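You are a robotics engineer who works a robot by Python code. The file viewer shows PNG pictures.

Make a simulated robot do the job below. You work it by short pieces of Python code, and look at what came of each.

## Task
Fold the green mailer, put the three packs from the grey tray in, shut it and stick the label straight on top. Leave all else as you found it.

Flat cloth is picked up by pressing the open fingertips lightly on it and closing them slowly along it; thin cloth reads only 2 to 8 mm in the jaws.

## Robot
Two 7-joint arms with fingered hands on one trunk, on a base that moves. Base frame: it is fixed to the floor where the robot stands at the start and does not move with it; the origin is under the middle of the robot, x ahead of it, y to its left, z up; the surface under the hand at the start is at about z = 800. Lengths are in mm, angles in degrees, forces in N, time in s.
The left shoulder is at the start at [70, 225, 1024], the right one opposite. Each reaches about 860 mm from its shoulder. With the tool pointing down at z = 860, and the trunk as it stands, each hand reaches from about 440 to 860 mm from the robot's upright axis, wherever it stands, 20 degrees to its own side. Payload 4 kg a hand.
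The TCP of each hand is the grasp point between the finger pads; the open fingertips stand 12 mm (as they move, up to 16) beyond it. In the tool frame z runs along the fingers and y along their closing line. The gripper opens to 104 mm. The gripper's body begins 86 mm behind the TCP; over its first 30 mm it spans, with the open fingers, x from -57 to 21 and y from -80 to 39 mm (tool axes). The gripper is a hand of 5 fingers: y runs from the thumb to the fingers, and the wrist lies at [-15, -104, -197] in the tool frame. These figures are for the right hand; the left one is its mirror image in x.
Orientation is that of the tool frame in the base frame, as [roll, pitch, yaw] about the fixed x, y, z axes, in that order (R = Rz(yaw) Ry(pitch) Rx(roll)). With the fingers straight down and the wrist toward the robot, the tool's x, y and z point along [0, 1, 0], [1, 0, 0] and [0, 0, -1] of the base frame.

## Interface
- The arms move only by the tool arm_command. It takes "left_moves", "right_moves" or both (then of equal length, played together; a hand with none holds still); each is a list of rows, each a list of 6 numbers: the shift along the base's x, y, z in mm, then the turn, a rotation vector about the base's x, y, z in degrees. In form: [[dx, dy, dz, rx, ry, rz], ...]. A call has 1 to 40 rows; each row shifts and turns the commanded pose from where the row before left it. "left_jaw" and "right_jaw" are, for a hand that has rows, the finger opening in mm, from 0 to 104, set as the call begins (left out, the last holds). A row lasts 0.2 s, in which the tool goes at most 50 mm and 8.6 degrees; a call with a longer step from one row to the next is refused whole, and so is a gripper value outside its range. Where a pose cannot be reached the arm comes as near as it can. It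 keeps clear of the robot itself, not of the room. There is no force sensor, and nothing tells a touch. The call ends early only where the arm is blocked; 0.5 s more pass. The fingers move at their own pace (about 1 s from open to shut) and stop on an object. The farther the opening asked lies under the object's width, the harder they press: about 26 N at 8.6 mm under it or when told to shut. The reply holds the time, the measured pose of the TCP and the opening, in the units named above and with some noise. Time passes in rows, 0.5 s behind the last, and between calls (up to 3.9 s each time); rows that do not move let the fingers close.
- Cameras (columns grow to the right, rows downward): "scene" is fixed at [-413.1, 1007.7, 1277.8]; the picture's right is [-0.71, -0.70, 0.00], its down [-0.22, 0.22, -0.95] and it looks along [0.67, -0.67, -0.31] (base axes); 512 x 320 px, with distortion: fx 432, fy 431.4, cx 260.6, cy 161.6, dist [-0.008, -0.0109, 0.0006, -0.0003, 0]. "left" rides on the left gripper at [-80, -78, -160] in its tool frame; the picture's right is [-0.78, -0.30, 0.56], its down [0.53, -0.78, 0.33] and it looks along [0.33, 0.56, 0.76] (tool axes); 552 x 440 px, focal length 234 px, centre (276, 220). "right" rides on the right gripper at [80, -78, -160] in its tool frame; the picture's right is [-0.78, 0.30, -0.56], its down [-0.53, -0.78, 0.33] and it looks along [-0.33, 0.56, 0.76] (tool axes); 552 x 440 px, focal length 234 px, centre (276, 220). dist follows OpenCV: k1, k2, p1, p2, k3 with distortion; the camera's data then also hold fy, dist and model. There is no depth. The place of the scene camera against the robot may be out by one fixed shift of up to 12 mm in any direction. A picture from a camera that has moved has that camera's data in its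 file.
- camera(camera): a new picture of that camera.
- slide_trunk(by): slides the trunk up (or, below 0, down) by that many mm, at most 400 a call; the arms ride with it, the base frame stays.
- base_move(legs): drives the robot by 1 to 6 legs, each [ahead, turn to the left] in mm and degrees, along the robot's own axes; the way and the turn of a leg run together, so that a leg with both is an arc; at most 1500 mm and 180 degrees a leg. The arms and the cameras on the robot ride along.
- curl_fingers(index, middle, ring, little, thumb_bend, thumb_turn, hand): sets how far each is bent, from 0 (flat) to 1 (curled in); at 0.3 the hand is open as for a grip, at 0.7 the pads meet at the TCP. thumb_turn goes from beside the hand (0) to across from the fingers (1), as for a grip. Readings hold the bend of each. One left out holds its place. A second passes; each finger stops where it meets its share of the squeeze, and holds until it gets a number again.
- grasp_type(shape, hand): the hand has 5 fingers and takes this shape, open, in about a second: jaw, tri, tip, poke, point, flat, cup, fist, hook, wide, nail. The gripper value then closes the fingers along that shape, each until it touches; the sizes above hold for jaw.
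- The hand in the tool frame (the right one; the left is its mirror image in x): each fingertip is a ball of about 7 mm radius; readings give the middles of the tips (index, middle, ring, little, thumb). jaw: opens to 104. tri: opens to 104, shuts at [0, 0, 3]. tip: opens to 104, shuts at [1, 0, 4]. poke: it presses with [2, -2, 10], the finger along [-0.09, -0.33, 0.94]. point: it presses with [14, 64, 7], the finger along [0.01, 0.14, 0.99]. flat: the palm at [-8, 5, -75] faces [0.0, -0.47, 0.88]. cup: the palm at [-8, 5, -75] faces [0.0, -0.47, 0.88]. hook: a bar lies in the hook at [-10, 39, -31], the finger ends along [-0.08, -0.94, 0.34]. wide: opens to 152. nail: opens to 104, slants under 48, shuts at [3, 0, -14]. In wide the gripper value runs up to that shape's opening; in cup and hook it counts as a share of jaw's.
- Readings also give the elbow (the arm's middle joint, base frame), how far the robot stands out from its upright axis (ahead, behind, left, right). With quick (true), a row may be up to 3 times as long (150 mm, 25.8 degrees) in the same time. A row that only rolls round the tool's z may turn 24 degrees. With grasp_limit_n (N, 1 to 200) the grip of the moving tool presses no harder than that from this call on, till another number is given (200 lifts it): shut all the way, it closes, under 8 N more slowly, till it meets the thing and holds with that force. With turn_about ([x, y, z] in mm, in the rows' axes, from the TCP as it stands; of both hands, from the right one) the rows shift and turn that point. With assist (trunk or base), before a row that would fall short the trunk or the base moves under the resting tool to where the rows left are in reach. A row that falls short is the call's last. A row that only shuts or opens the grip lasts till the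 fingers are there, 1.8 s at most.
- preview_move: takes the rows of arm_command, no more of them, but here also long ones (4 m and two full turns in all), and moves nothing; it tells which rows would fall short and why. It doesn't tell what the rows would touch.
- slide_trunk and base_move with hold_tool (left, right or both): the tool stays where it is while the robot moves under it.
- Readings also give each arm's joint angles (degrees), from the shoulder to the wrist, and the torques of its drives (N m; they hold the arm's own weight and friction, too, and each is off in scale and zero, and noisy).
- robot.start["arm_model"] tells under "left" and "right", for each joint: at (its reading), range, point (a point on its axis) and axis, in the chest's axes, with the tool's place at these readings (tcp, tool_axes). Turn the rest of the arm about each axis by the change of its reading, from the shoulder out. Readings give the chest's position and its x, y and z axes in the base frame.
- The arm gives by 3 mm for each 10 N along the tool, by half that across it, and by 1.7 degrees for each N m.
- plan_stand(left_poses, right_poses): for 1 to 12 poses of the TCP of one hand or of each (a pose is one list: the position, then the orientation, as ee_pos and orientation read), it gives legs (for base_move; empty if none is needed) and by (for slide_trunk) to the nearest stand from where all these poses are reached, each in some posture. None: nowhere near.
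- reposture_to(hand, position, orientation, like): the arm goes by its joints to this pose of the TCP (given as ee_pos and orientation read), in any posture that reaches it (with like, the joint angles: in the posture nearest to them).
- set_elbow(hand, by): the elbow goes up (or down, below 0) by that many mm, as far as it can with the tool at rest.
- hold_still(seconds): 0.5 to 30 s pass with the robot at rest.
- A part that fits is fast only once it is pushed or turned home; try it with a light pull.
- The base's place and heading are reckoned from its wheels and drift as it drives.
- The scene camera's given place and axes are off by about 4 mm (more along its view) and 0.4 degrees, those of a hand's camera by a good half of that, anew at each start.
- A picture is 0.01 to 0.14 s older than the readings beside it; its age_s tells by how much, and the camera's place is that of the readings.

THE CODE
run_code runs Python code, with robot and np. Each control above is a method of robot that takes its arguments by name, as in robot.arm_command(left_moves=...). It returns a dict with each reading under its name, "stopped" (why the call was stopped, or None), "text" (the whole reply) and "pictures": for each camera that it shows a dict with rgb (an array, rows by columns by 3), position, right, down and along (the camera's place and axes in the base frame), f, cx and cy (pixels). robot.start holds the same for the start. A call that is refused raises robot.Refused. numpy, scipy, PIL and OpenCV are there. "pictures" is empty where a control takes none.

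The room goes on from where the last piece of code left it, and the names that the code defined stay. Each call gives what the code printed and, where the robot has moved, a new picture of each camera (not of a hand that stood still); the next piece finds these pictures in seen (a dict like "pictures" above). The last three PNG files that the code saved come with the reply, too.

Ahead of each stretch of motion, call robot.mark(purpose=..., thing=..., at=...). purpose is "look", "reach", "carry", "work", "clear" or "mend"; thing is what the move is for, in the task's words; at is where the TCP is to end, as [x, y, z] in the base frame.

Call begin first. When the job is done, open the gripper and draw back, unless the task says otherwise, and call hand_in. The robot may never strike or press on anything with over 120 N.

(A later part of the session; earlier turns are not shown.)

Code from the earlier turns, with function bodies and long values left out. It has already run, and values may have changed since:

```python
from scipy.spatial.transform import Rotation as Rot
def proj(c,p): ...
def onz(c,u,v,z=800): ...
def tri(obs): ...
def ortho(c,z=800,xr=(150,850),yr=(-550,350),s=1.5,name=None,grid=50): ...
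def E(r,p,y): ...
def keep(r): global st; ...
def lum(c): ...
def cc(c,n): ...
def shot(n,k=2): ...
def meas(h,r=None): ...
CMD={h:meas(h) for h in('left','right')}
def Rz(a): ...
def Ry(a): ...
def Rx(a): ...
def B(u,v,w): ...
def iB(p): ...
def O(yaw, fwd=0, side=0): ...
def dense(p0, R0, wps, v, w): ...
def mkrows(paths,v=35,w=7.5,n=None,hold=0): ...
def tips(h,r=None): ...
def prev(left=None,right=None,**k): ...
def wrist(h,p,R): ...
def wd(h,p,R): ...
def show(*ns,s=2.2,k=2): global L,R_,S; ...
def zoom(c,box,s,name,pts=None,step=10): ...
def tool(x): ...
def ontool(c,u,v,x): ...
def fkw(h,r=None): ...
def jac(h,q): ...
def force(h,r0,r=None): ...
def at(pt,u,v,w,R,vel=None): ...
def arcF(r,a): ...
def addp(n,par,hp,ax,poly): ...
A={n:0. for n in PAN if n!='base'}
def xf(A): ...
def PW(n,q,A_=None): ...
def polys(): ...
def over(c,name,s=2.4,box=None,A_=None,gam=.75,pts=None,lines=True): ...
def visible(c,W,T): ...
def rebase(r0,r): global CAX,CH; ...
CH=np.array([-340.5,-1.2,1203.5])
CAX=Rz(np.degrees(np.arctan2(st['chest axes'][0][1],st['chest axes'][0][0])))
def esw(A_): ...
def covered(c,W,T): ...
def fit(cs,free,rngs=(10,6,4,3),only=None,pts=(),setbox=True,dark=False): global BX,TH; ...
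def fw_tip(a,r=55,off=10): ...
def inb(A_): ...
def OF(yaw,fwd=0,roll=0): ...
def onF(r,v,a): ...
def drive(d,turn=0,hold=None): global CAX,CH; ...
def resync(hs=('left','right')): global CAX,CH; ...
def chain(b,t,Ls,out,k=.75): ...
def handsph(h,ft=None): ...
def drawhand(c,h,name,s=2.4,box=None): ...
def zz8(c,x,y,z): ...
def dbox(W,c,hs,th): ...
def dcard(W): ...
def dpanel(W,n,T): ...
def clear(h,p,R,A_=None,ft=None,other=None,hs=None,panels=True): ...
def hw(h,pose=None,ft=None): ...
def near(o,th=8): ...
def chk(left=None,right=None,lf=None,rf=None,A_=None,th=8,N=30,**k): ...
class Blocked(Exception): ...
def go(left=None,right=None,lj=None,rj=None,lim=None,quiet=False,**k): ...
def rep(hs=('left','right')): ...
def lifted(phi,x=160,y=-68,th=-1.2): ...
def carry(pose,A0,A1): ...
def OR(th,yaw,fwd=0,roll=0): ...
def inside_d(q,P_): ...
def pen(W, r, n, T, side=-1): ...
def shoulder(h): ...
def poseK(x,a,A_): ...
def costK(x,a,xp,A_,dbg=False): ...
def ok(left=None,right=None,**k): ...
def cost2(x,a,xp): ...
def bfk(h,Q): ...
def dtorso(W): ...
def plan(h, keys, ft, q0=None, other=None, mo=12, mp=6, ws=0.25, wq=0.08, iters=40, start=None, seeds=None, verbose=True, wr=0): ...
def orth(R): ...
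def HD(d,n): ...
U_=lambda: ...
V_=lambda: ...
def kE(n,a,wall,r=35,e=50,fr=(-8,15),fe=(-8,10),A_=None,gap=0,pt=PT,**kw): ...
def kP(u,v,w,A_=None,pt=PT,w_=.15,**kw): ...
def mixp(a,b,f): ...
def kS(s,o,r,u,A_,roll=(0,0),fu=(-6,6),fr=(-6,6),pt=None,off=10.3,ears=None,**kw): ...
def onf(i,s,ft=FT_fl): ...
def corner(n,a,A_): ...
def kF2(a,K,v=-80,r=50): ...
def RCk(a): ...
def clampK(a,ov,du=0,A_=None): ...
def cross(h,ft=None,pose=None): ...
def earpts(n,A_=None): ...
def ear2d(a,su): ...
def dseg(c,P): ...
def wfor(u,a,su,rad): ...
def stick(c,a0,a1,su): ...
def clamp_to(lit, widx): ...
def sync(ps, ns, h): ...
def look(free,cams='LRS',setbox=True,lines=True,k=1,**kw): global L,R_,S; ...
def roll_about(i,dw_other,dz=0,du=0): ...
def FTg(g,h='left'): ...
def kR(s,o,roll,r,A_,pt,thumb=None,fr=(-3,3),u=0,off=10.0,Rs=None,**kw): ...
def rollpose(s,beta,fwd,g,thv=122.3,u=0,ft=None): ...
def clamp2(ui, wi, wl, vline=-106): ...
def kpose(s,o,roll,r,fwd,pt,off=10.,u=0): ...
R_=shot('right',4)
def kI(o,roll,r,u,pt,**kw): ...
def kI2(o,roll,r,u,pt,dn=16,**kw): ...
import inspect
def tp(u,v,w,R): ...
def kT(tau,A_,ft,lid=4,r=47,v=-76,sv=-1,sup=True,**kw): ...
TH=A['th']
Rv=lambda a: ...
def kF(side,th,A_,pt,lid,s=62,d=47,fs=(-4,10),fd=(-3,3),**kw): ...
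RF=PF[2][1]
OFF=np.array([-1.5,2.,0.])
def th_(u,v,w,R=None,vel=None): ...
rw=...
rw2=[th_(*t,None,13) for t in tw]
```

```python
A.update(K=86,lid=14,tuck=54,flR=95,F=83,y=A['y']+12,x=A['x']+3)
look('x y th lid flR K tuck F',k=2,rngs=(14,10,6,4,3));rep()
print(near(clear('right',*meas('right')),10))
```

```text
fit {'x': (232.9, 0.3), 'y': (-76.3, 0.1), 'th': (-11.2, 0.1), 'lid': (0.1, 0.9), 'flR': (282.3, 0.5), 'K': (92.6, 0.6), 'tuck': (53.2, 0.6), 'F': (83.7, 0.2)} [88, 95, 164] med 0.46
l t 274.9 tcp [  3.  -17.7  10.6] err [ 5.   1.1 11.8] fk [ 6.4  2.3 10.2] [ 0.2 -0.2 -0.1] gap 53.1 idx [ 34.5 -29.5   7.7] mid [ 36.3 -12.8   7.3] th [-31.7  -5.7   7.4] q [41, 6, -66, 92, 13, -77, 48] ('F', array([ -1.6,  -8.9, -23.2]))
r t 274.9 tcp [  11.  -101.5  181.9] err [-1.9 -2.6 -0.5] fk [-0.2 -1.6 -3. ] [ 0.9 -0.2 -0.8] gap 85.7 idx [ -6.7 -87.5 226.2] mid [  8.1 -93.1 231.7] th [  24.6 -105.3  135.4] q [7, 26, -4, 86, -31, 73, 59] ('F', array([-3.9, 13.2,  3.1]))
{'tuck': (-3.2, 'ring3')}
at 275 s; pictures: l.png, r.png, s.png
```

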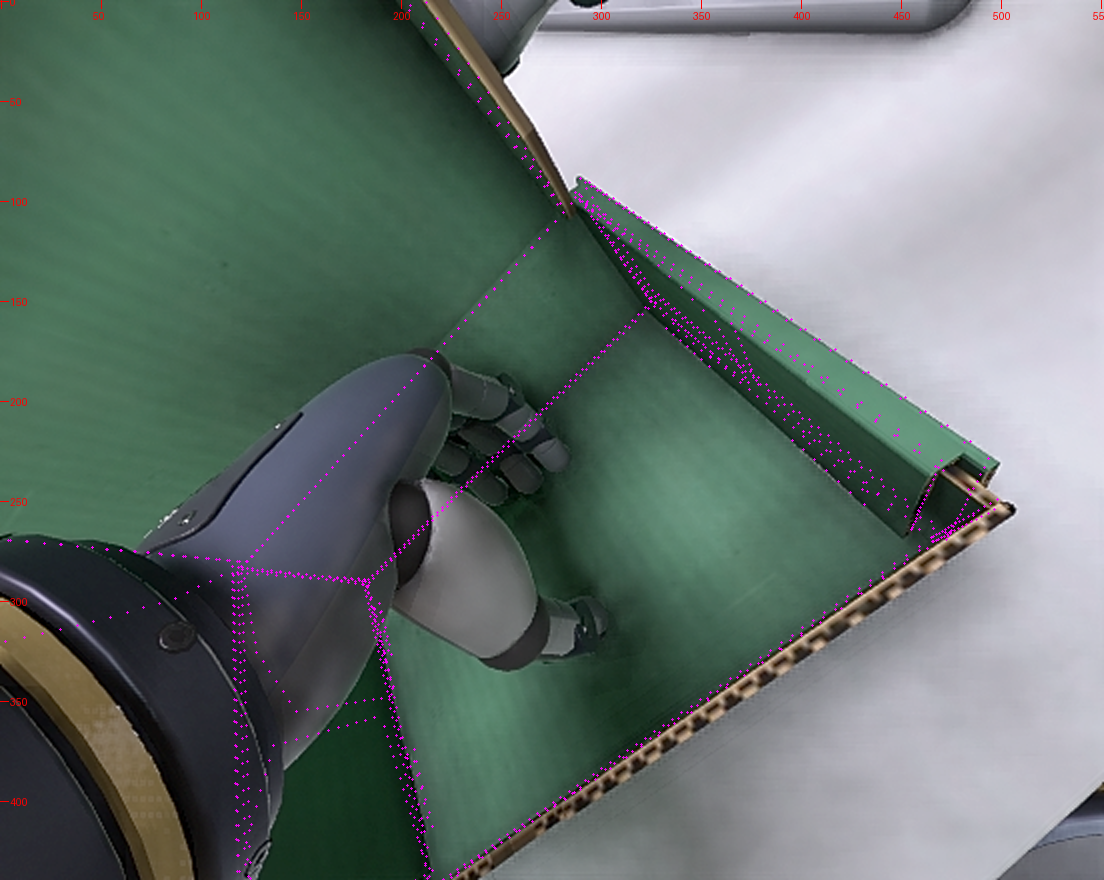

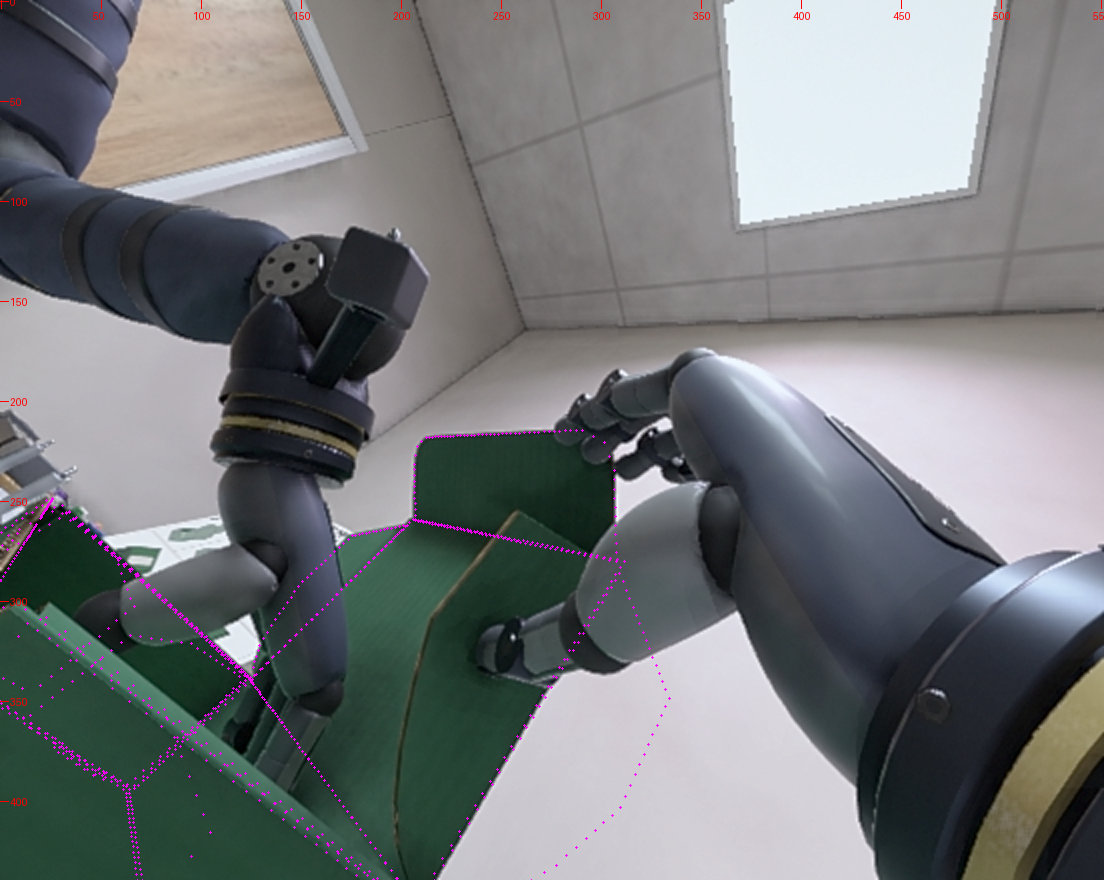

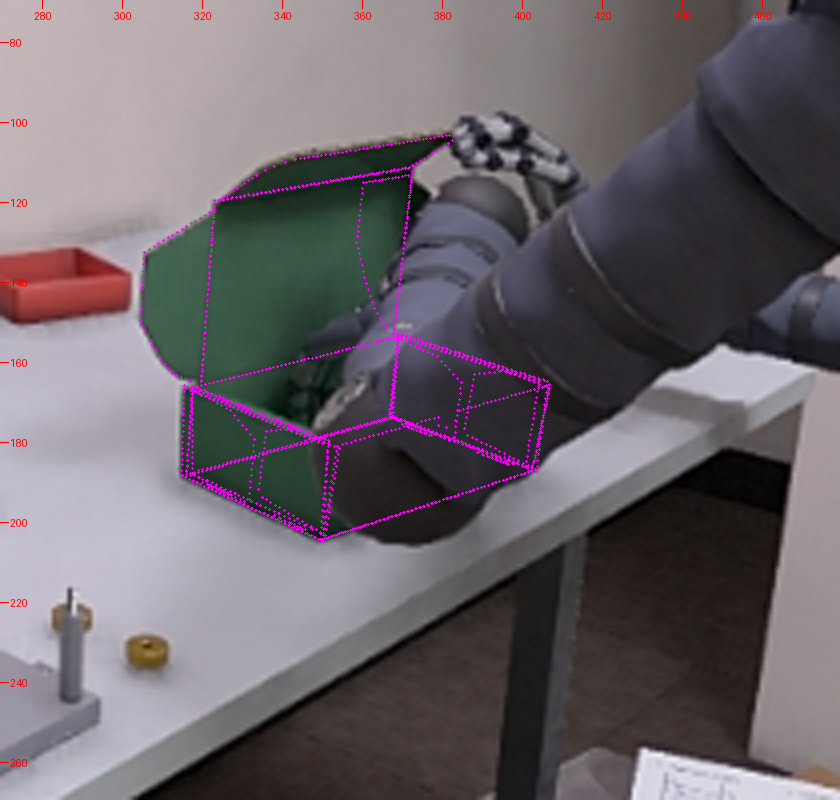

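```python
A.update(flR=96)
FTf=FTg(62,'right');PTH=FTf[4];R2=Rv(-5)@RF
k1=th_(25,-104,134,R2);k2=th_(28,-91,134,R2)
print(near(clear('right',k2[0]+OFF,k2[1],{**A,'flR':112},ft=FTf,other=hw('left',meas('left'))),22))
robot.mark(purpose="work",thing="right dust flap of the mailer's lid",at=k2[0].round(0).tolist())
go(right=sync([k1,k2],[2,2],'right'),rj=62)
A.update(flR=110)
look('x y th lid K tuck F',k=1,rngs=(10,6,4,3));rep(['left'])
```

```text
{'tuck': (6.6, 'lit3'), 'flR': (-5.8, 'th3')}
r t 276.4 tcp [ 12.1 -90.4 169.2] err [-0.6  2.  -0.6] fk [ 0.8  1.9 -4.3] [-0.2 -0.1 -0.3] gap 82.9 idx [ -9.5 -75.7 211.5] mid [  4.7 -81.1 218.4] th [ 32.8 -97.6 123.7] q [9, 25, -5, 82, -33, 77, 53] ('F', array([-4. ,  4.7,  2.6]))
fit {'x': (233.4, 0.4), 'y': (-76.0, 0.1), 'th': (-11.1, 0.1), 'lid': (3.8, 0.6), 'K': (89.6, 0.4), 'tuck': (51.8, 0.7), 'F': (82.3, 0.3)} [82, 101, 145] med 0.49
l t 276.4 tcp [  1.5 -19.7  10.4] err [ 3.7 -0.3 11.6] fk [ 5.  -0.5 10. ] [-0.3 -0.4 -0.2] gap 52.6 idx [ 32.1 -30.3   6.9] mid [ 34.8 -15.    7.3] th [-32.9 -10.9   6.9] q [41, 6, -66, 92, 13, -77, 48] ('F', array([ -0. ,  -4.7, -22.9]))
at 277 s; pictures: scene, right, l.png, r.png, s.png
```

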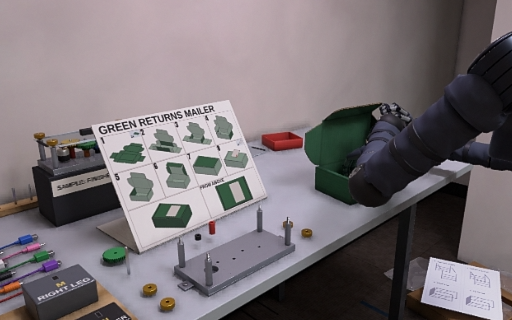

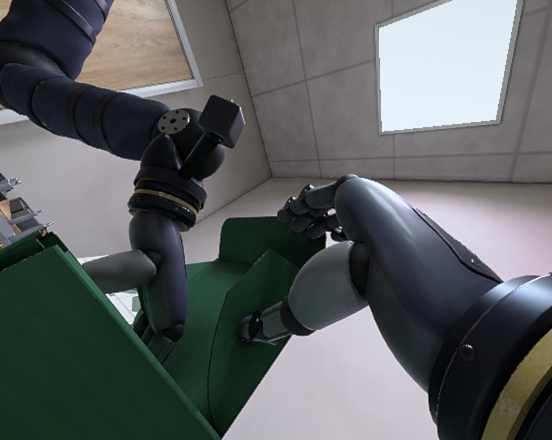

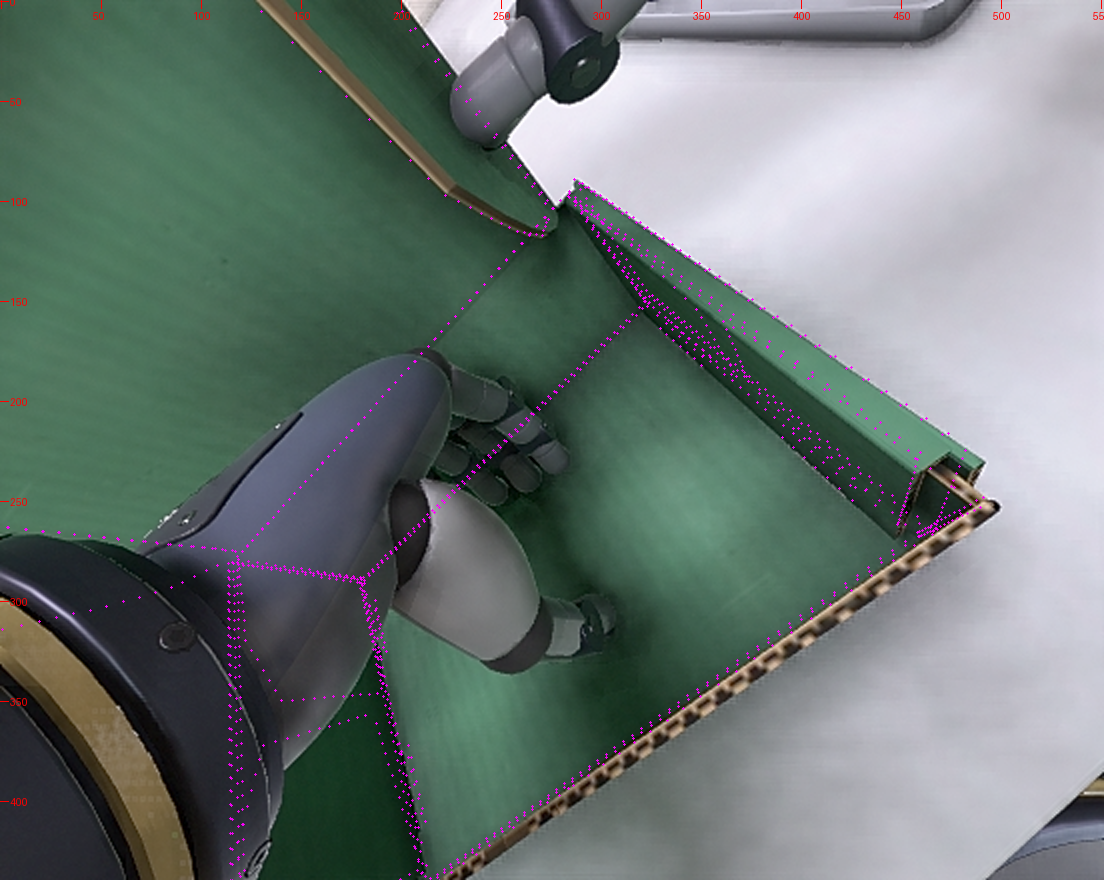

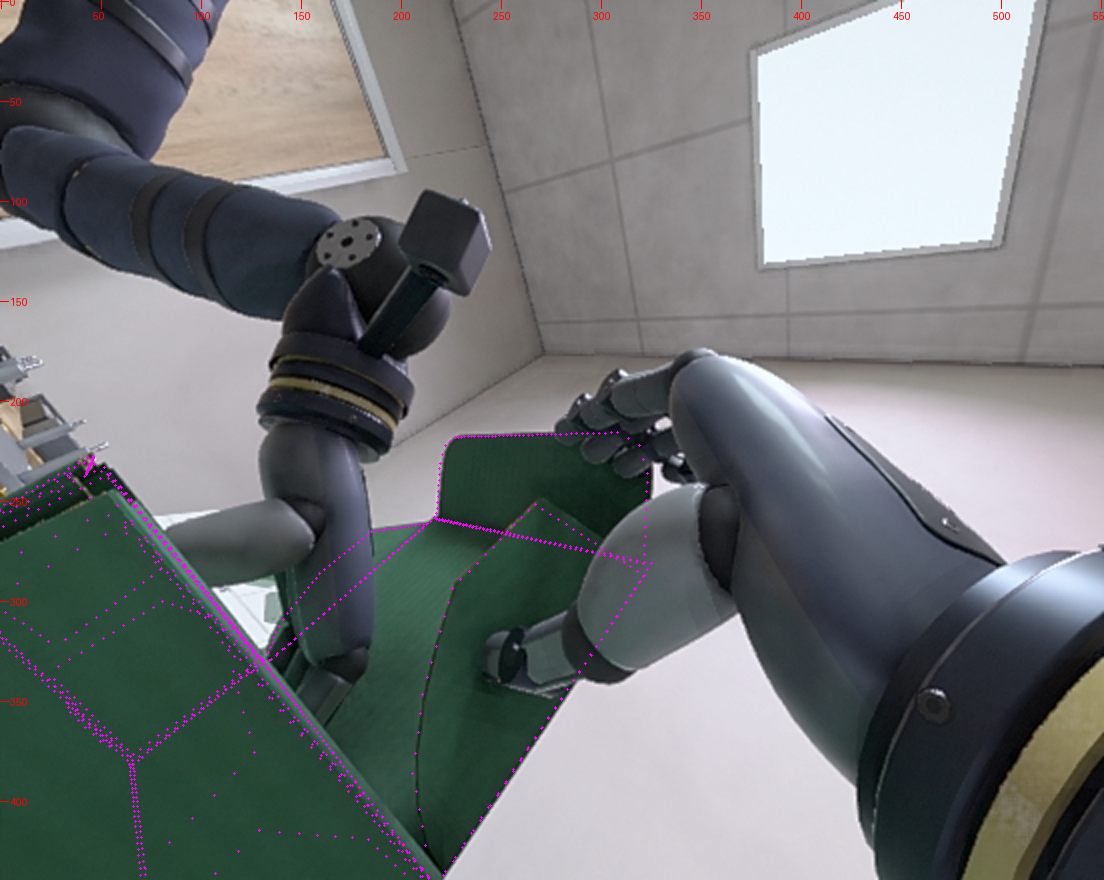

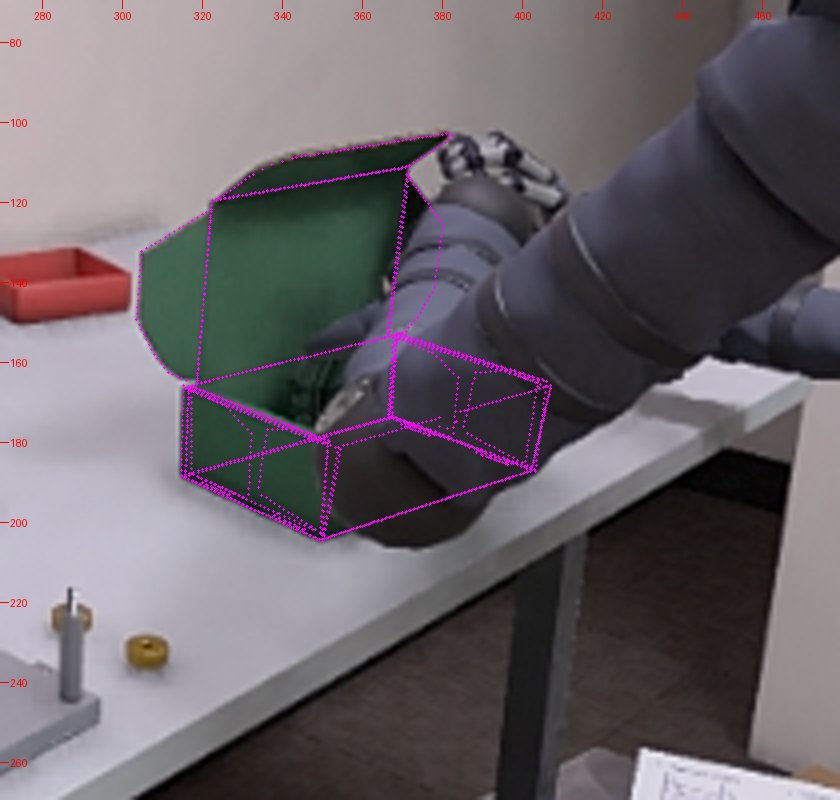

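```python
CH0=CH.copy();CH=CH0+CAX@np.array([130.,0,0])
A9={**A,'K':89,'flL':100,'flR':100,'F':82.5}
def kC(side,phi,tau,ft,A_,fl=100,r=32,sT=(70,104),dT=(28,48),**kw):
    # fingers (middle tip) on the tuck, thumb tip on the dust flap
    sv=1 if side=='L' else -1;n='fl'+side;A2={**A_,'lid':180-phi-A_['K'],'tuck':tau,'flL':fl,'flR':fl};T=xf(A2);Rt,tt=T['tuck'];Rf,tf=T[n]
    def cost(p,R,el):
        q=(p+R@ft[4]-tf)@Rf;s=q[:,0]-143;d=sv*q[:,1]-102
        return np.array([2*(q[:,2]+10.3),np.maximum(0,s-sT[1])+np.maximum(0,sT[0]-s),np.maximum(0,d-dT[1])+np.maximum(0,dT[0]-d),.03*(s-95),.05*(d-38)])
    return dict(pt=ft[1],p=Rt@np.array([283.7+r,sv*76,-10.3-kw.pop('lift',0)])+tt,A=A2,touch={'tuck':-1,n:-1},free=[(Rt@[1,0,0],-10,8),(Rt@[0,1,0],-6,6)],cost=cost,**kw)
def sideR(side,tilt,down=22,ahead=.25):
    sv=1 if side=='L' else -1;d=np.radians(down);t=np.radians(tilt)
    z=np.array([ahead,-sv*np.cos(d),-np.sin(d)]);z/=np.linalg.norm(z);y=np.array([np.sin(t),0,np.cos(t)]);y-=z*(y@z);y/=np.linalg.norm(y)
    return Rz(TH)@np.c_[np.cross(y,z),y,z]
GC=58;res={}
for side,h in(('R','right'),('L','left')):
    ft=FTg(GC,h);keys=[kC(side,ph,ta,ft,A9) for ph,ta in((87,58),(82,78),(66,78),(50,78),(38,78))]
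    res[side]=plan(h,keys,ft,seeds=[sideR(side,t) for t in(0,-5,-15,-25,-35)],q0=[15,35,-15,85,-20,65,65] if side=='R' else [15,35,-15,85,20,-65,-65],iters=60,mp=4)
    for (p,R),k in zip(res[side][0],keys):
        Rf,tf=xf(k['A'])['fl'+side];print('  ',iB(p).round(0),'thumb s,d',(((p+R@ft[4])-tf)@Rf-[143,0,0]).round(0),(R.T@Rz(TH)).round(2).tolist())
CH=CH0.copy()
```

```text
cost 50.2
0 pt [ 49. -82. 232.] e 0.9 dir [0.31 0.82 0.48] palm [-0.04  0.52 -0.85] q [-22, 52, 0, 120, -17, 43, 80] {'tuck': (-3.9, 'idx3'), 'flR': (0.4, 'th3')}
1 pt [ 27. -79. 221.] e 0.1 dir [0.19 0.84 0.51] palm [ 0.13  0.49 -0.86] q [-24, 48, 1, 119, -22, 49, 70] {'tuck': (-1.2, 'idx3'), 'flR': (0.4, 'th3')}
2 pt [ -9. -75. 203.] e 0.0 dir [0.04 0.88 0.48] palm [ 0.3   0.45 -0.84] q [-26, 46, 2, 119, -27, 56, 60] {'tuck': (-0.5, 'idx3'), 'flR': (0.4, 'th3')}
3 pt [-41. -71. 176.] e 0.1 dir [-0.1   0.9   0.42] palm [ 0.44  0.42 -0.8 ] q [-28, 45, 1, 118, -32, 63, 49] {'tuck': (0.0, 'mid3'), 'flR': (0.4, 'th3')}
4 pt [-61. -70. 150.] e 0.2 dir [-0.21  0.91  0.36] palm [ 0.54  0.41 -0.73] q [-27, 44, 0, 116, -37, 68, 41] {'lid': (3.5, 'ring3'), 'tuck': (0.1, 'mid3'), 'flR': (0.5, 'th3')}
   [ 27. -98. 204.] thumb s,d [ 100. -150.  -11.] [[-0.95, 0.24, 0.19], [0.26, 0.31, 0.91], [0.16, 0.92, -0.36]]
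   [ 13. -97. 190.] thumb s,d [  90. -150.  -11.] [[-0.97, 0.23, -0.02], [0.07, 0.35, 0.94], [0.22, 0.91, -0.35]]
   [-16. -95. 171.] thumb s,d [  92. -149.  -11.] [[-0.95, 0.18, -0.24], [-0.15, 0.4, 0.9], [0.26, 0.9, -0.35]]
   [-41. -93. 145.] thumb s,d [  95. -150.  -11.] [[-0.89, 0.1, -0.44], [-0.35, 0.44, 0.83], [0.28, 0.89, -0.35]]
   [-54. -93. 120.] thumb s,d [  96. -151.  -11.] [[-0.81, 0.04, -0.58], [-0.51, 0.45, 0.74], [0.29, 0.89, -0.34]]
cost 48.1
0 pt [ 49.  76. 232.] e 0.7 dir [ 0.18 -0.87  0.46] palm [-0.18 -0.49 -0.85] q [14, -2, 4, 99, 102, -92, -52] {'tuck': (-3.5, 'idx3'), 'flL': (0.4, 'th3')}
1 pt [ 28.  73. 221.] e 0.0 dir [ 0.05 -0.89  0.45] palm [-0.01 -0.45 -0.89] q [12, 1, 1, 99, 106, -93, -65] {'tuck': (-0.5, 'idx3'), 'flL': (0.4, 'th3')}
2 pt [ -8.  72. 204.] e 0.0 dir [-0.07 -0.9   0.43] palm [ 0.16 -0.43 -0.89] q [9, 4, -1, 101, 109, -96, -78] {'tuck': (0.0, 'mid3'), 'flL': (0.4, 'th3')}
3 pt [-43.  70. 176.] e 0.1 dir [-0.2  -0.9   0.38] palm [ 0.33 -0.43 -0.84] q [5, 7, -3, 102, 110, -99, -94] {'lid': (3.7, 'ring3'), 'tuck': (0.1, 'mid3'), 'flL': (0.5, 'th3')}
4 pt [-62.  70. 149.] e 0.2 dir [-0.32 -0.9   0.31] palm [ 0.45 -0.43 -0.78] q [5, 7, -4, 101, 109, -105, -106] {'lid': (3.2, 'ring3'), 'tuck': (0.2, 'mid3'), 'flL': (0.5, 'th3')}
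   [ 29.  96. 205.] thumb s,d [102. 148. -11.] [[0.97, 0.07, -0.24], [0.25, -0.37, 0.89], [-0.03, -0.93, -0.38]]
   [ 15.  95. 192.] thumb s,d [ 92. 148. -11.] [[1.0, 0.04, -0.03], [0.05, -0.41, 0.91], [0.03, -0.91, -0.41]]
   [-14.  94. 173.] thumb s,d [ 93. 147. -11.] [[0.98, 0.0, 0.18], [-0.16, -0.43, 0.89], [0.08, -0.9, -0.42]]
   [-41.  94. 145.] thumb s,d [ 95. 150. -11.] [[0.92, -0.05, 0.39], [-0.37, -0.43, 0.82], [0.13, -0.9, -0.42]]
   [-54.  94. 120.] thumb s,d [ 96. 150. -11.] [[0.84, -0.11, 0.54], [-0.53, -0.43, 0.74], [0.15, -0.9, -0.41]]
at 277 s; pictures: none, as the robot has not moved
```

```python
pl,Rl=CMD['left'];pr,Rc=CMD['right']
RW=O(15,15);pW=B(-15,215,150)-[130,0,0]
RG=E(180,0,88);pG=np.array([205,-435,935.])
bz=lambda *a:Rz(TH)@np.array(a,float)
lw=[(pl+bz(-3,0,55),Rl),(pl+bz(-16,8,98),Rl),(pl+bz(-70,90,135),mixp((pl,Rl),(pW,RW),.4)[1]),(pW,RW)]
rw=[(pr+bz(4,-38,2),Rc),(pr+bz(-2,-80,5),Rc),((pr+bz(-10,-165,-5)),mixp((pr,Rc),(pG,RG),.38)[1]),(pG,RG)]
ns=[3,2,5,8]
lw=sync(lw,ns,'left');rw=sync(rw,ns,'right')
print(np.degrees(Rot.from_matrix(RG@Rc.T).magnitude()))
chk(left=lw,right=rw,A_={**A,'flR':55},N=60,w=8.4,th=12);ok(left=lw,right=rw,w=8.4)
```

```text
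115.77315895352662
 chk left {'table': (-9.8, 'idx3', 0.0), 'base': (-8.9, 'mid3', 0.0), 'F': (10.7, 'th1', 0.0), 'K': (8.6, 'mid1', 0.0), 'lid': (10.6, 'mid1', 0.13)}
 chk right {'tuck': (4.7, 'lit3', 0.0), 'flR': (-10.7, 'th2', 0.03)}
19 rows: ['every row is in reach']
at 279 s; pictures: scene
```

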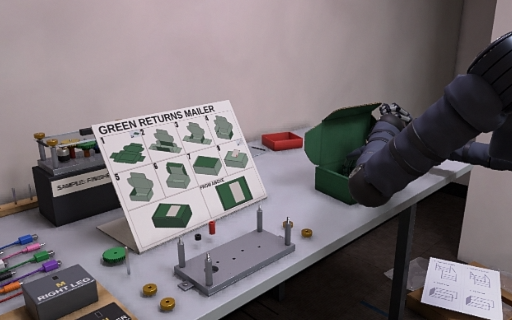

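```python
lw=[(pl+bz(0,0,.01),Rl),(pl+bz(-3,0,55),Rl),(pl+bz(-16,8,98),Rl),(pl+bz(-70,90,135),mixp((pl,Rl),(pW,RW),.45)[1]),(pW,RW)]
rw=[(pr+bz(4,-40,2),Rc),(pr+bz(-2,-85,5),mixp((pr,Rc),(pG,RG),.07)[1]),(pr+bz(-6,-125,0),mixp((pr,Rc),(pG,RG),.2)[1]),(pr+bz(-6,-185,-15),mixp((pr,Rc),(pG,RG),.55)[1]),(pG,RG)]
ns=[2,2,2,5,7]
lw=sync(lw,ns,'left');rw=sync(rw,ns,'right')
chk(left=lw,right=rw,A_={**A,'flR':55},N=60,w=8.4,th=12);ok(left=lw,right=rw,w=8.4)
robot.mark(purpose="reach",thing="packs in the grey tray",at=[335,-435,935])
go(left=lw,right=rw,w=8.4,rj=82)
A.update(flR=55);R_a=shot('right',2);L_a=shot('left',2)
drive(130)
look('x y th lid K tuck F flR',k=2,rngs=(10,6,4,3));R_b=R_
over(R_a,'l.png',s=2,lines=False)
```

```text
chk left {'table': (-9.8, 'idx3', 0.0), 'base': (-8.9, 'mid3', 0.0), 'F': (10.7, 'th1', 0.0), 'K': (8.6, 'mid1', 0.0), 'lid': (10.6, 'mid1', 0.2)}
 chk right {'tuck': (4.7, 'lit3', 0.0), 'flR': (-10.8, 'th2', 0.02)}
18 rows: ['every row is in reach']
l t 288.9 tcp [-140.1  192.1  149.8] err [ 2.8  1.6 -0.2] fk [ 2.3  2.2 -5.4] [0.1 0.  0.1] gap 51.3 idx [-137.3  158.6  154.7] mid [-121.1  163.4  154.4] th [-148.3  223.3  138.4] q [34, 59, -39, 120, 102, -61, -46] ('F', array([-3.6, 11.2,  6.5]))
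r t 288.9 tcp [  39.4 -354.6  131. ] err [-1.3  3.5 -0.5] fk [-0.8  4.  -4.4] [-0.1  0.1 -0. ] gap 85.2 idx [  85.9 -340.6  126.4] mid [  88.4 -358.   127.2] th [  -8.7 -362.5  127.9] q [109, 89, -123, 114, 61, -46, 40] ('F', array([ 22.7,   3.4, -17.1]))
drive None [-141.1, -1.7, -0.2] [-139.8, -2.2, 1205.5]
fit {'x': (232.5, 0.4), 'y': (-73.3, 0.3), 'th': (-10.2, 0.1), 'lid': (-1.1, 1.5), 'K': (91.6, 1.0), 'tuck': (51.7, 0.7), 'F': (83.6, 0.5), 'flR': (68.3, 2.0)} [232, 0, 238] med 0.44
at 291 s; pictures: scene, right, left, r.png, s.png, l.png
```

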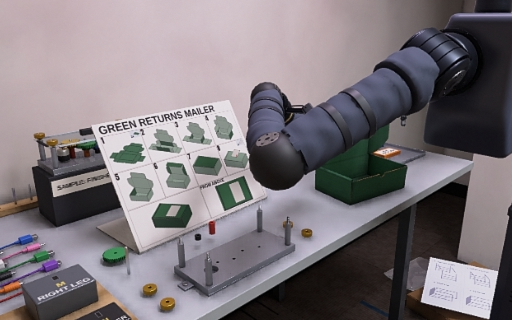

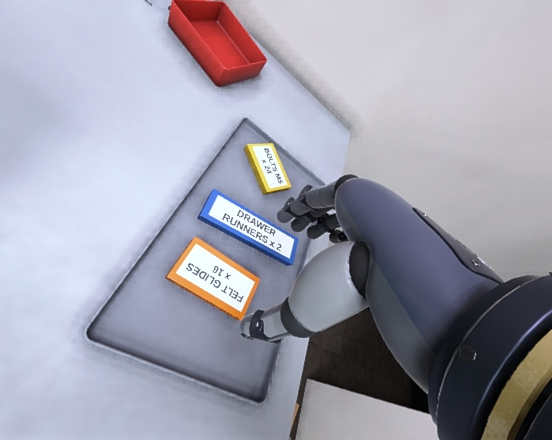

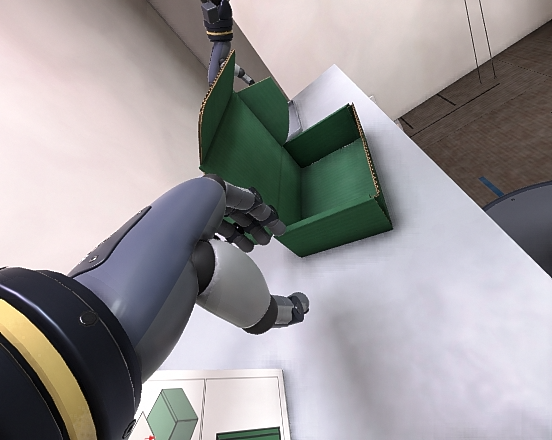

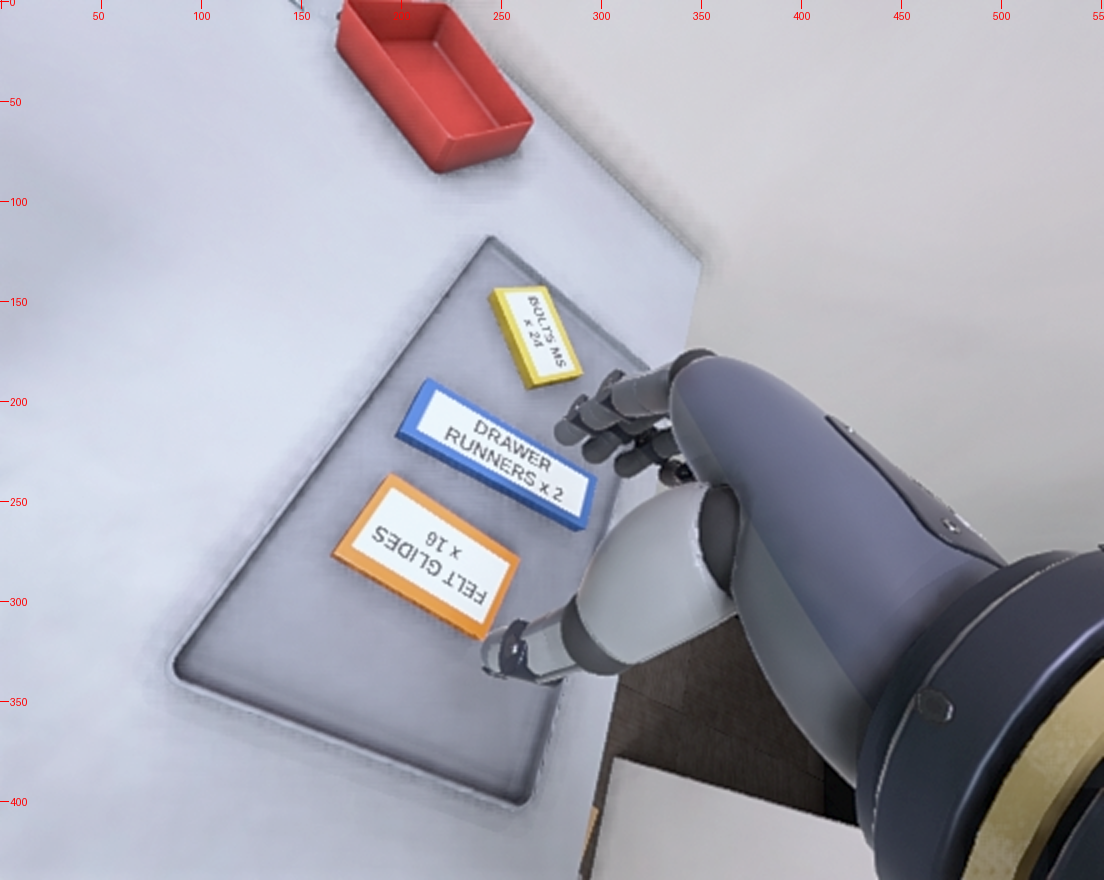

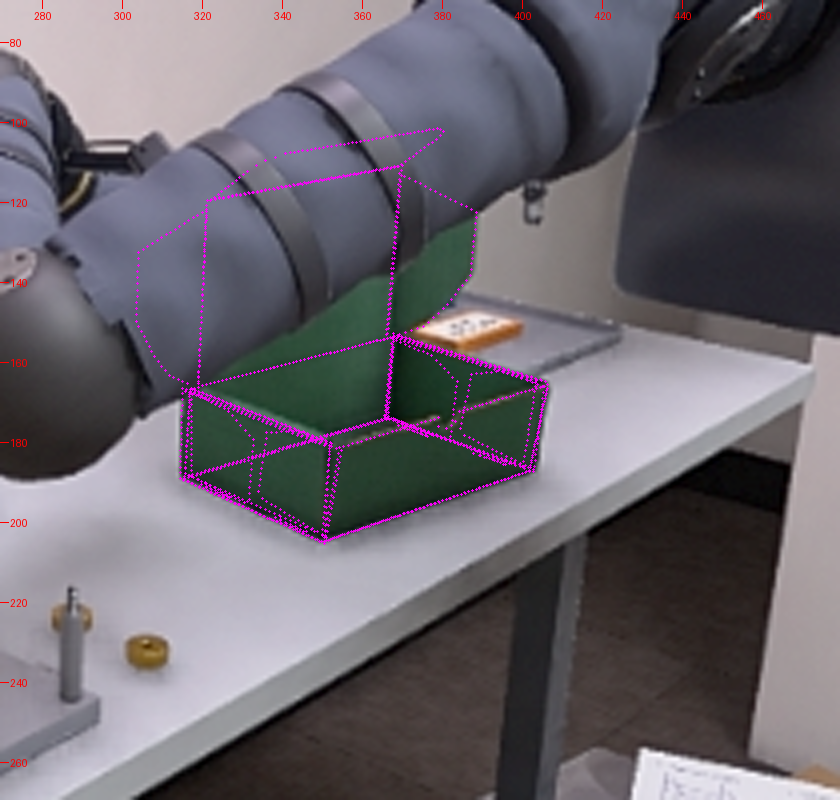

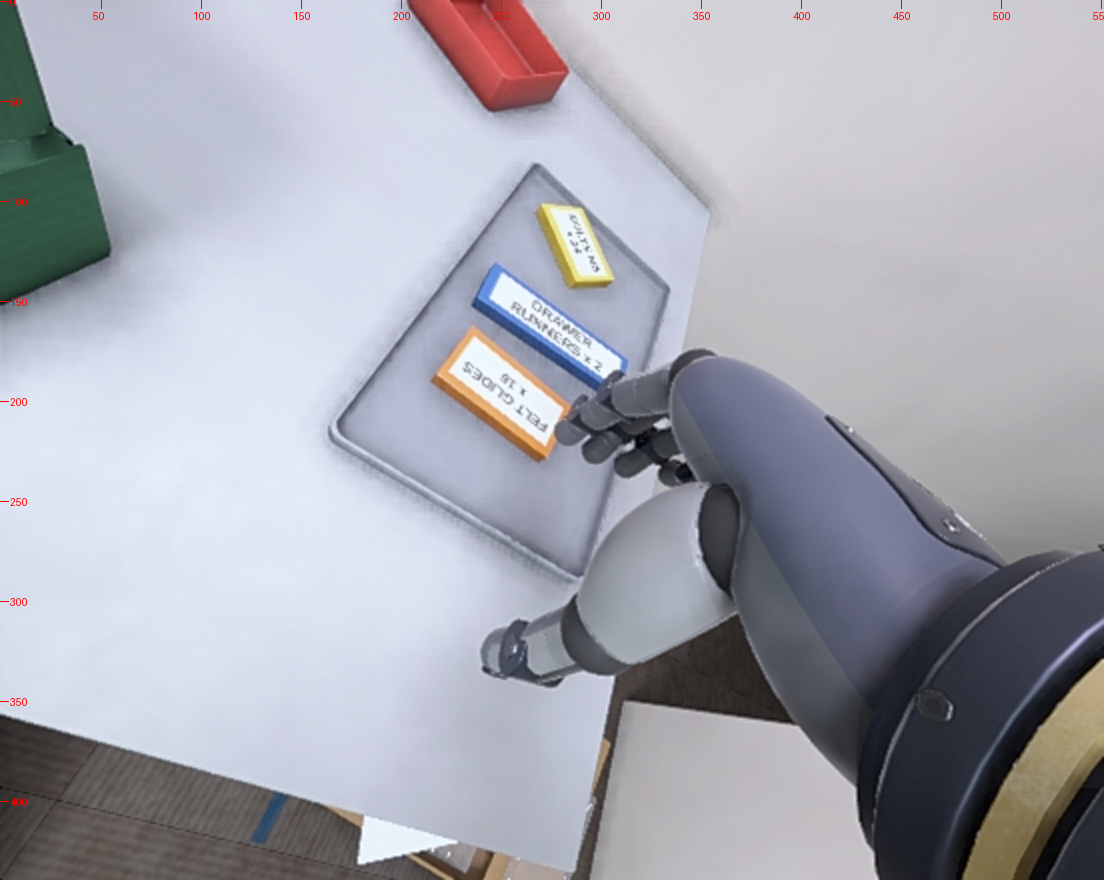

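```python
over(R_b,'z0.png',s=6,box=(155,130,315,330),lines=False,gam=1)
over(R_a,'z1.png',s=8,box=(205,90,325,240),lines=False,gam=1)
print(st['right_elbow'] if 'right_elbow' in st else [k for k in st.keys()])
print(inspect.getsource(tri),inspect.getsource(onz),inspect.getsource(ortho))
```

```text
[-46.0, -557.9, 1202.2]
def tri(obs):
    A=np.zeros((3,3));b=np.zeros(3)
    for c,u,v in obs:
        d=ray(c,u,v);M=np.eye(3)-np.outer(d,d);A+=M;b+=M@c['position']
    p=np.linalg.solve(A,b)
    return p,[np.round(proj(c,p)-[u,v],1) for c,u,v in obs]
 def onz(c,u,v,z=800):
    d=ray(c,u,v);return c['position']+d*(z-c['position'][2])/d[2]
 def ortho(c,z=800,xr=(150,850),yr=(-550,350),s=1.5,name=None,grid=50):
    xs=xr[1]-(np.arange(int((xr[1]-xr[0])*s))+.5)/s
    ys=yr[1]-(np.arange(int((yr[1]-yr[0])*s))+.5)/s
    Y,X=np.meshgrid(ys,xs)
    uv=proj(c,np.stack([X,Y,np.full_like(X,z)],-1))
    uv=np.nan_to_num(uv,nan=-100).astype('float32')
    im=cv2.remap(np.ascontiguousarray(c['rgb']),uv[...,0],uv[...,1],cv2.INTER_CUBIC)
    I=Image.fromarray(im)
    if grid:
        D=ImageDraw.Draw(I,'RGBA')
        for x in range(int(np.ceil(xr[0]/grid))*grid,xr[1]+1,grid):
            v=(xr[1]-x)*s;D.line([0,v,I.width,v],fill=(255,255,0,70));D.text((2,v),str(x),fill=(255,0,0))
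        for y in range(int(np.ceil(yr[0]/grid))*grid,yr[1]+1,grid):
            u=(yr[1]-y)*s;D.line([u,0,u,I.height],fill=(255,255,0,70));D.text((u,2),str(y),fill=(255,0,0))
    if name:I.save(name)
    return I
at 291 s; pictures: z0.png, z1.png
```

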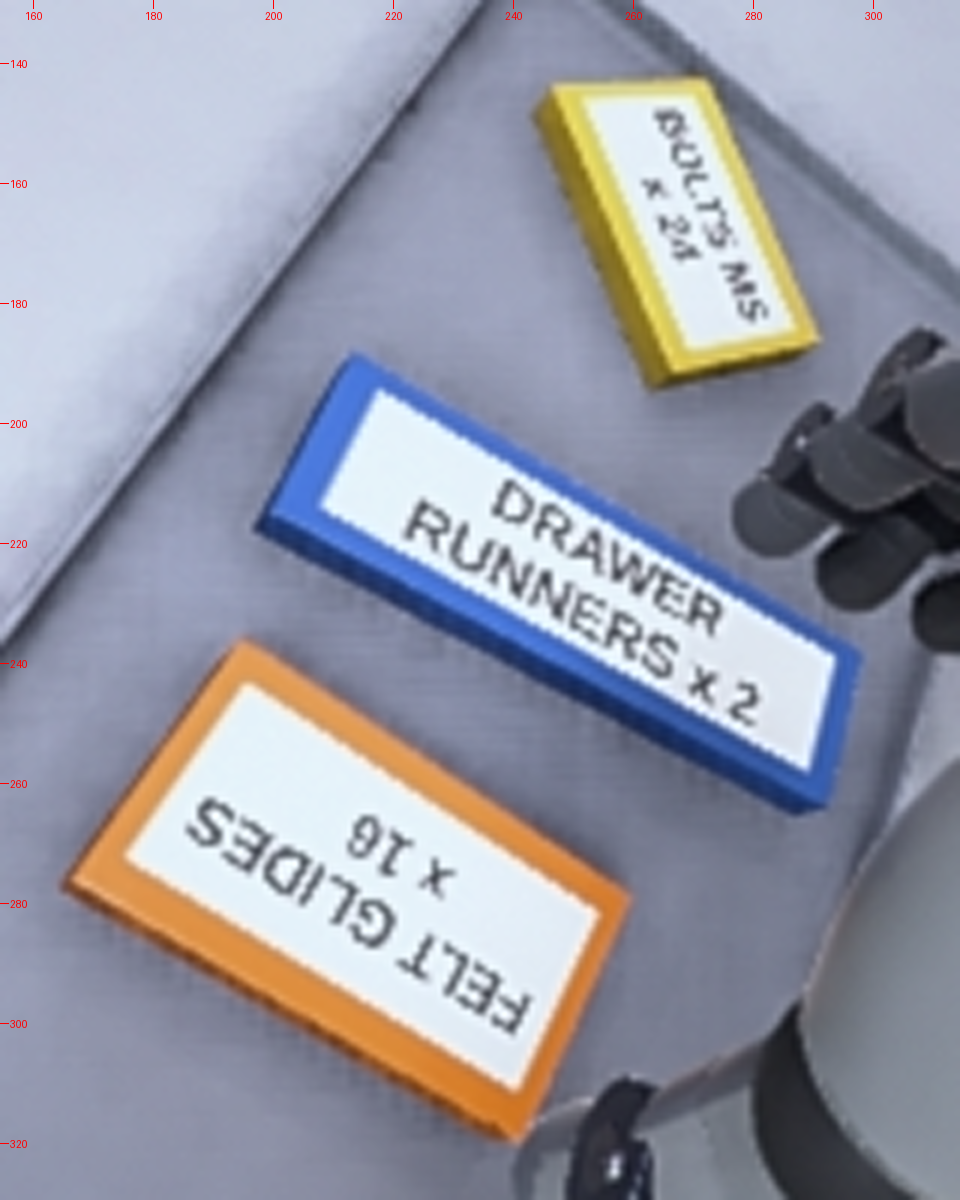

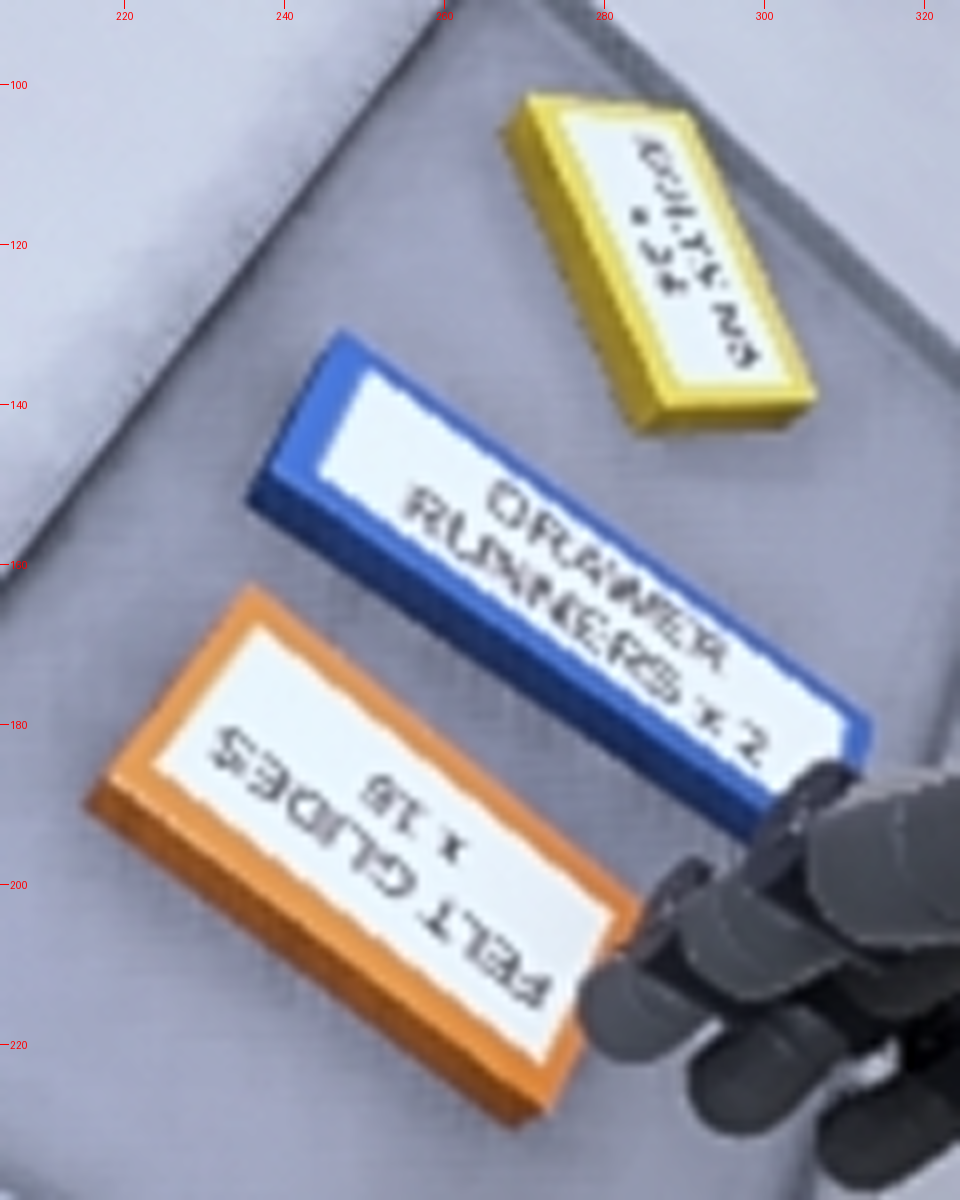

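```python
fb=lambda x,y:(155+x/6-.5,130+y/6-.5);fa=lambda x,y:(205+x/8-.5,90+y/8-.5)
lab={'orange':[((246,682),(259,622)),((600,912),(614,914)),((520,1093),(543,1068)),((124,857),(153,768))],
'blue':[((380,388),(368,368)),((838,657),(848,718)),((809,772),None),((318,509),(316,473))],
'yellow':[((581,96),(562,113)),((695,92),(673,124)),((797,336),(788,384)),((684,352),(676,385))]}
for n,c in lab.items():
    for b,a in c:
        if a:p,e=tri([(R_b,*fb(*b)),(R_a,*fa(*a))]);print(n,p.round(1),e)
top={'orange':[(243,639),(633,897),(524,1139),(72,875)],'blue':[(355,351),(864,654),(828,803),(270,509)],'yellow':[(552,84),(708,77),(821,341),(667,375)]}
for z in (818,822):
  for n,c in top.items():
    P=np.array([onz(R_b,*fb(*q),z) for q in c])[:,:2];e=np.roll(P,-1,0)-P
    print(z,n,P.mean(0).round(1),np.linalg.norm(e,axis=1).round(1),np.degrees(np.arctan2(e[:,1],e[:,0])).round(1))
# bottom corners
for n,t,b in (('orange',(107,775),(84,803)),('blue',(268,467),(246,498)),('yellow',(661,404),(640,436))):
    for z in (818,822):
        p=onz(R_a,*fa(*t),z);zs=np.arange(790,820,.5);d=[np.linalg.norm(proj(R_a,np.r_[p[:2],q])-fa(*b)) for q in zs];print(n,z,'bottom',zs[np.argmin(d)],round(min(d),1))
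ortho(R_b,816,(180,680),(-620,-280),s=2,name='z0.png')
```

```text
orange [ 362.1 -384.2  823. ] [array([-0.4, -0.2]), array([0.3, 0.2])]
orange [ 354.  -472.4  821.2] [array([-0.3, -0.1]), array([0.2, 0.1])]
orange [ 314.6 -469.7  819.6] [array([-0.2, -0.1]), array([0.2, 0.1])]
orange [ 324.  -380.6  819.2] [array([-0.4, -0.2]), array([0.3, 0.1])]
blue [ 437.2 -379.5  821. ] [array([-0.4, -0.2]), array([0.3, 0.2])]
blue [ 440.8 -511.6  822.5] [array([-0.2, -0. ]), array([0.1, 0. ])]
blue [ 402.9 -380.4  822. ] [array([-0.4, -0.2]), array([0.3, 0.2])]
yellow [ 548.7 -389.   822.3] [array([0.2, 0.2]), array([-0.2, -0.1])]
yellow [ 579.7 -416.1  820.7] [array([-0.3, -0.1]), array([0.2, 0.1])]
yellow [ 520.7 -468.9  825.3] [array([-0.6, -0.2]), array([0.5, 0.2])]
yellow [ 495. -442.  823.] [array([-0.1, -0.1]), array([0.1, 0.1])]
818 orange [ 339.6 -427.8] [100.3  54.4 100.6  54.1] [-95.8 173.9  84.   -6.4]
818 blue [ 424.5 -447.4] [150.5  43.4 150.4  44.6] [ -88.1 -178.6   92.4    1.5]
818 yellow [ 540.9 -430.7] [56.1 86.  57.7 86.1] [ -42.5 -133.7  137.6   45.2]
822 orange [ 338.4 -426.6] [98.8 53.6 99.1 53.3] [-95.8 173.9  84.   -6.4]
822 blue [ 422.2 -446. ] [148.3  42.8 148.3  44. ] [ -88.1 -178.6   92.4    1.5]
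822 yellow [ 536.9 -429.5] [55.3 84.7 56.9 84.8] [ -42.5 -133.7  137.6   45.2]
orange 818 bottom 806.5 0.1
orange 822 bottom 811.0 0.0
blue 818 bottom 807.5 0.2
blue 822 bottom 811.5 0.2
yellow 818 bottom 807.0 1.0
yellow 822 bottom 811.5 1.0
at 291 s; pictures: z0.png
```

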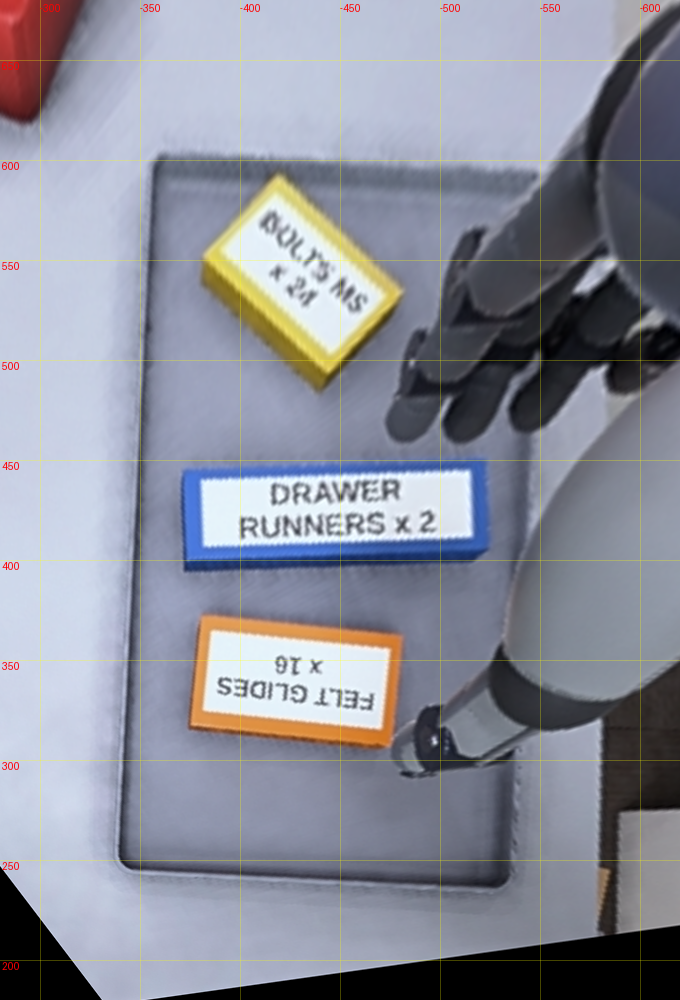

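```python
over(R_b,'z0.png',s=8,box=(200,60,370,150),lines=False,gam=1)
over(R_a,'z1.png',s=8,box=(220,30,380,130),lines=False,gam=1)
S=shot('scene',4);over(S,'s.png',s=14,box=(365,135,435,170),lines=False,gam=1)
print(st['right_fingertips'])
for z in (801,806,816,821):print(z,proj(S,np.array([[313,-376,z],[303,-475,z],[244,-340,z],[236,-535,z]])).round(1).tolist())
```

```text
[[6.5, 48.1, 4.5], [-11.1, 47.8, 3.7], [-28.1, 49.1, -0.2], [-42.2, 48.0, -13.6], [-0.2, -48.7, 3.2]]
801 [[385.7, 160.2], [401.5, 154.8], [398.6, 166.9], [425.9, 155.1]]
806 [[385.8, 158.9], [401.7, 153.5], [398.7, 165.5], [426.1, 153.8]]
816 [[386.1, 156.2], [401.9, 151.0], [399.0, 162.8], [426.4, 151.2]]
821 [[386.2, 154.9], [402.0, 149.7], [399.1, 161.4], [426.5, 149.9]]
at 291 s; pictures: z0.png, z1.png, s.png
```

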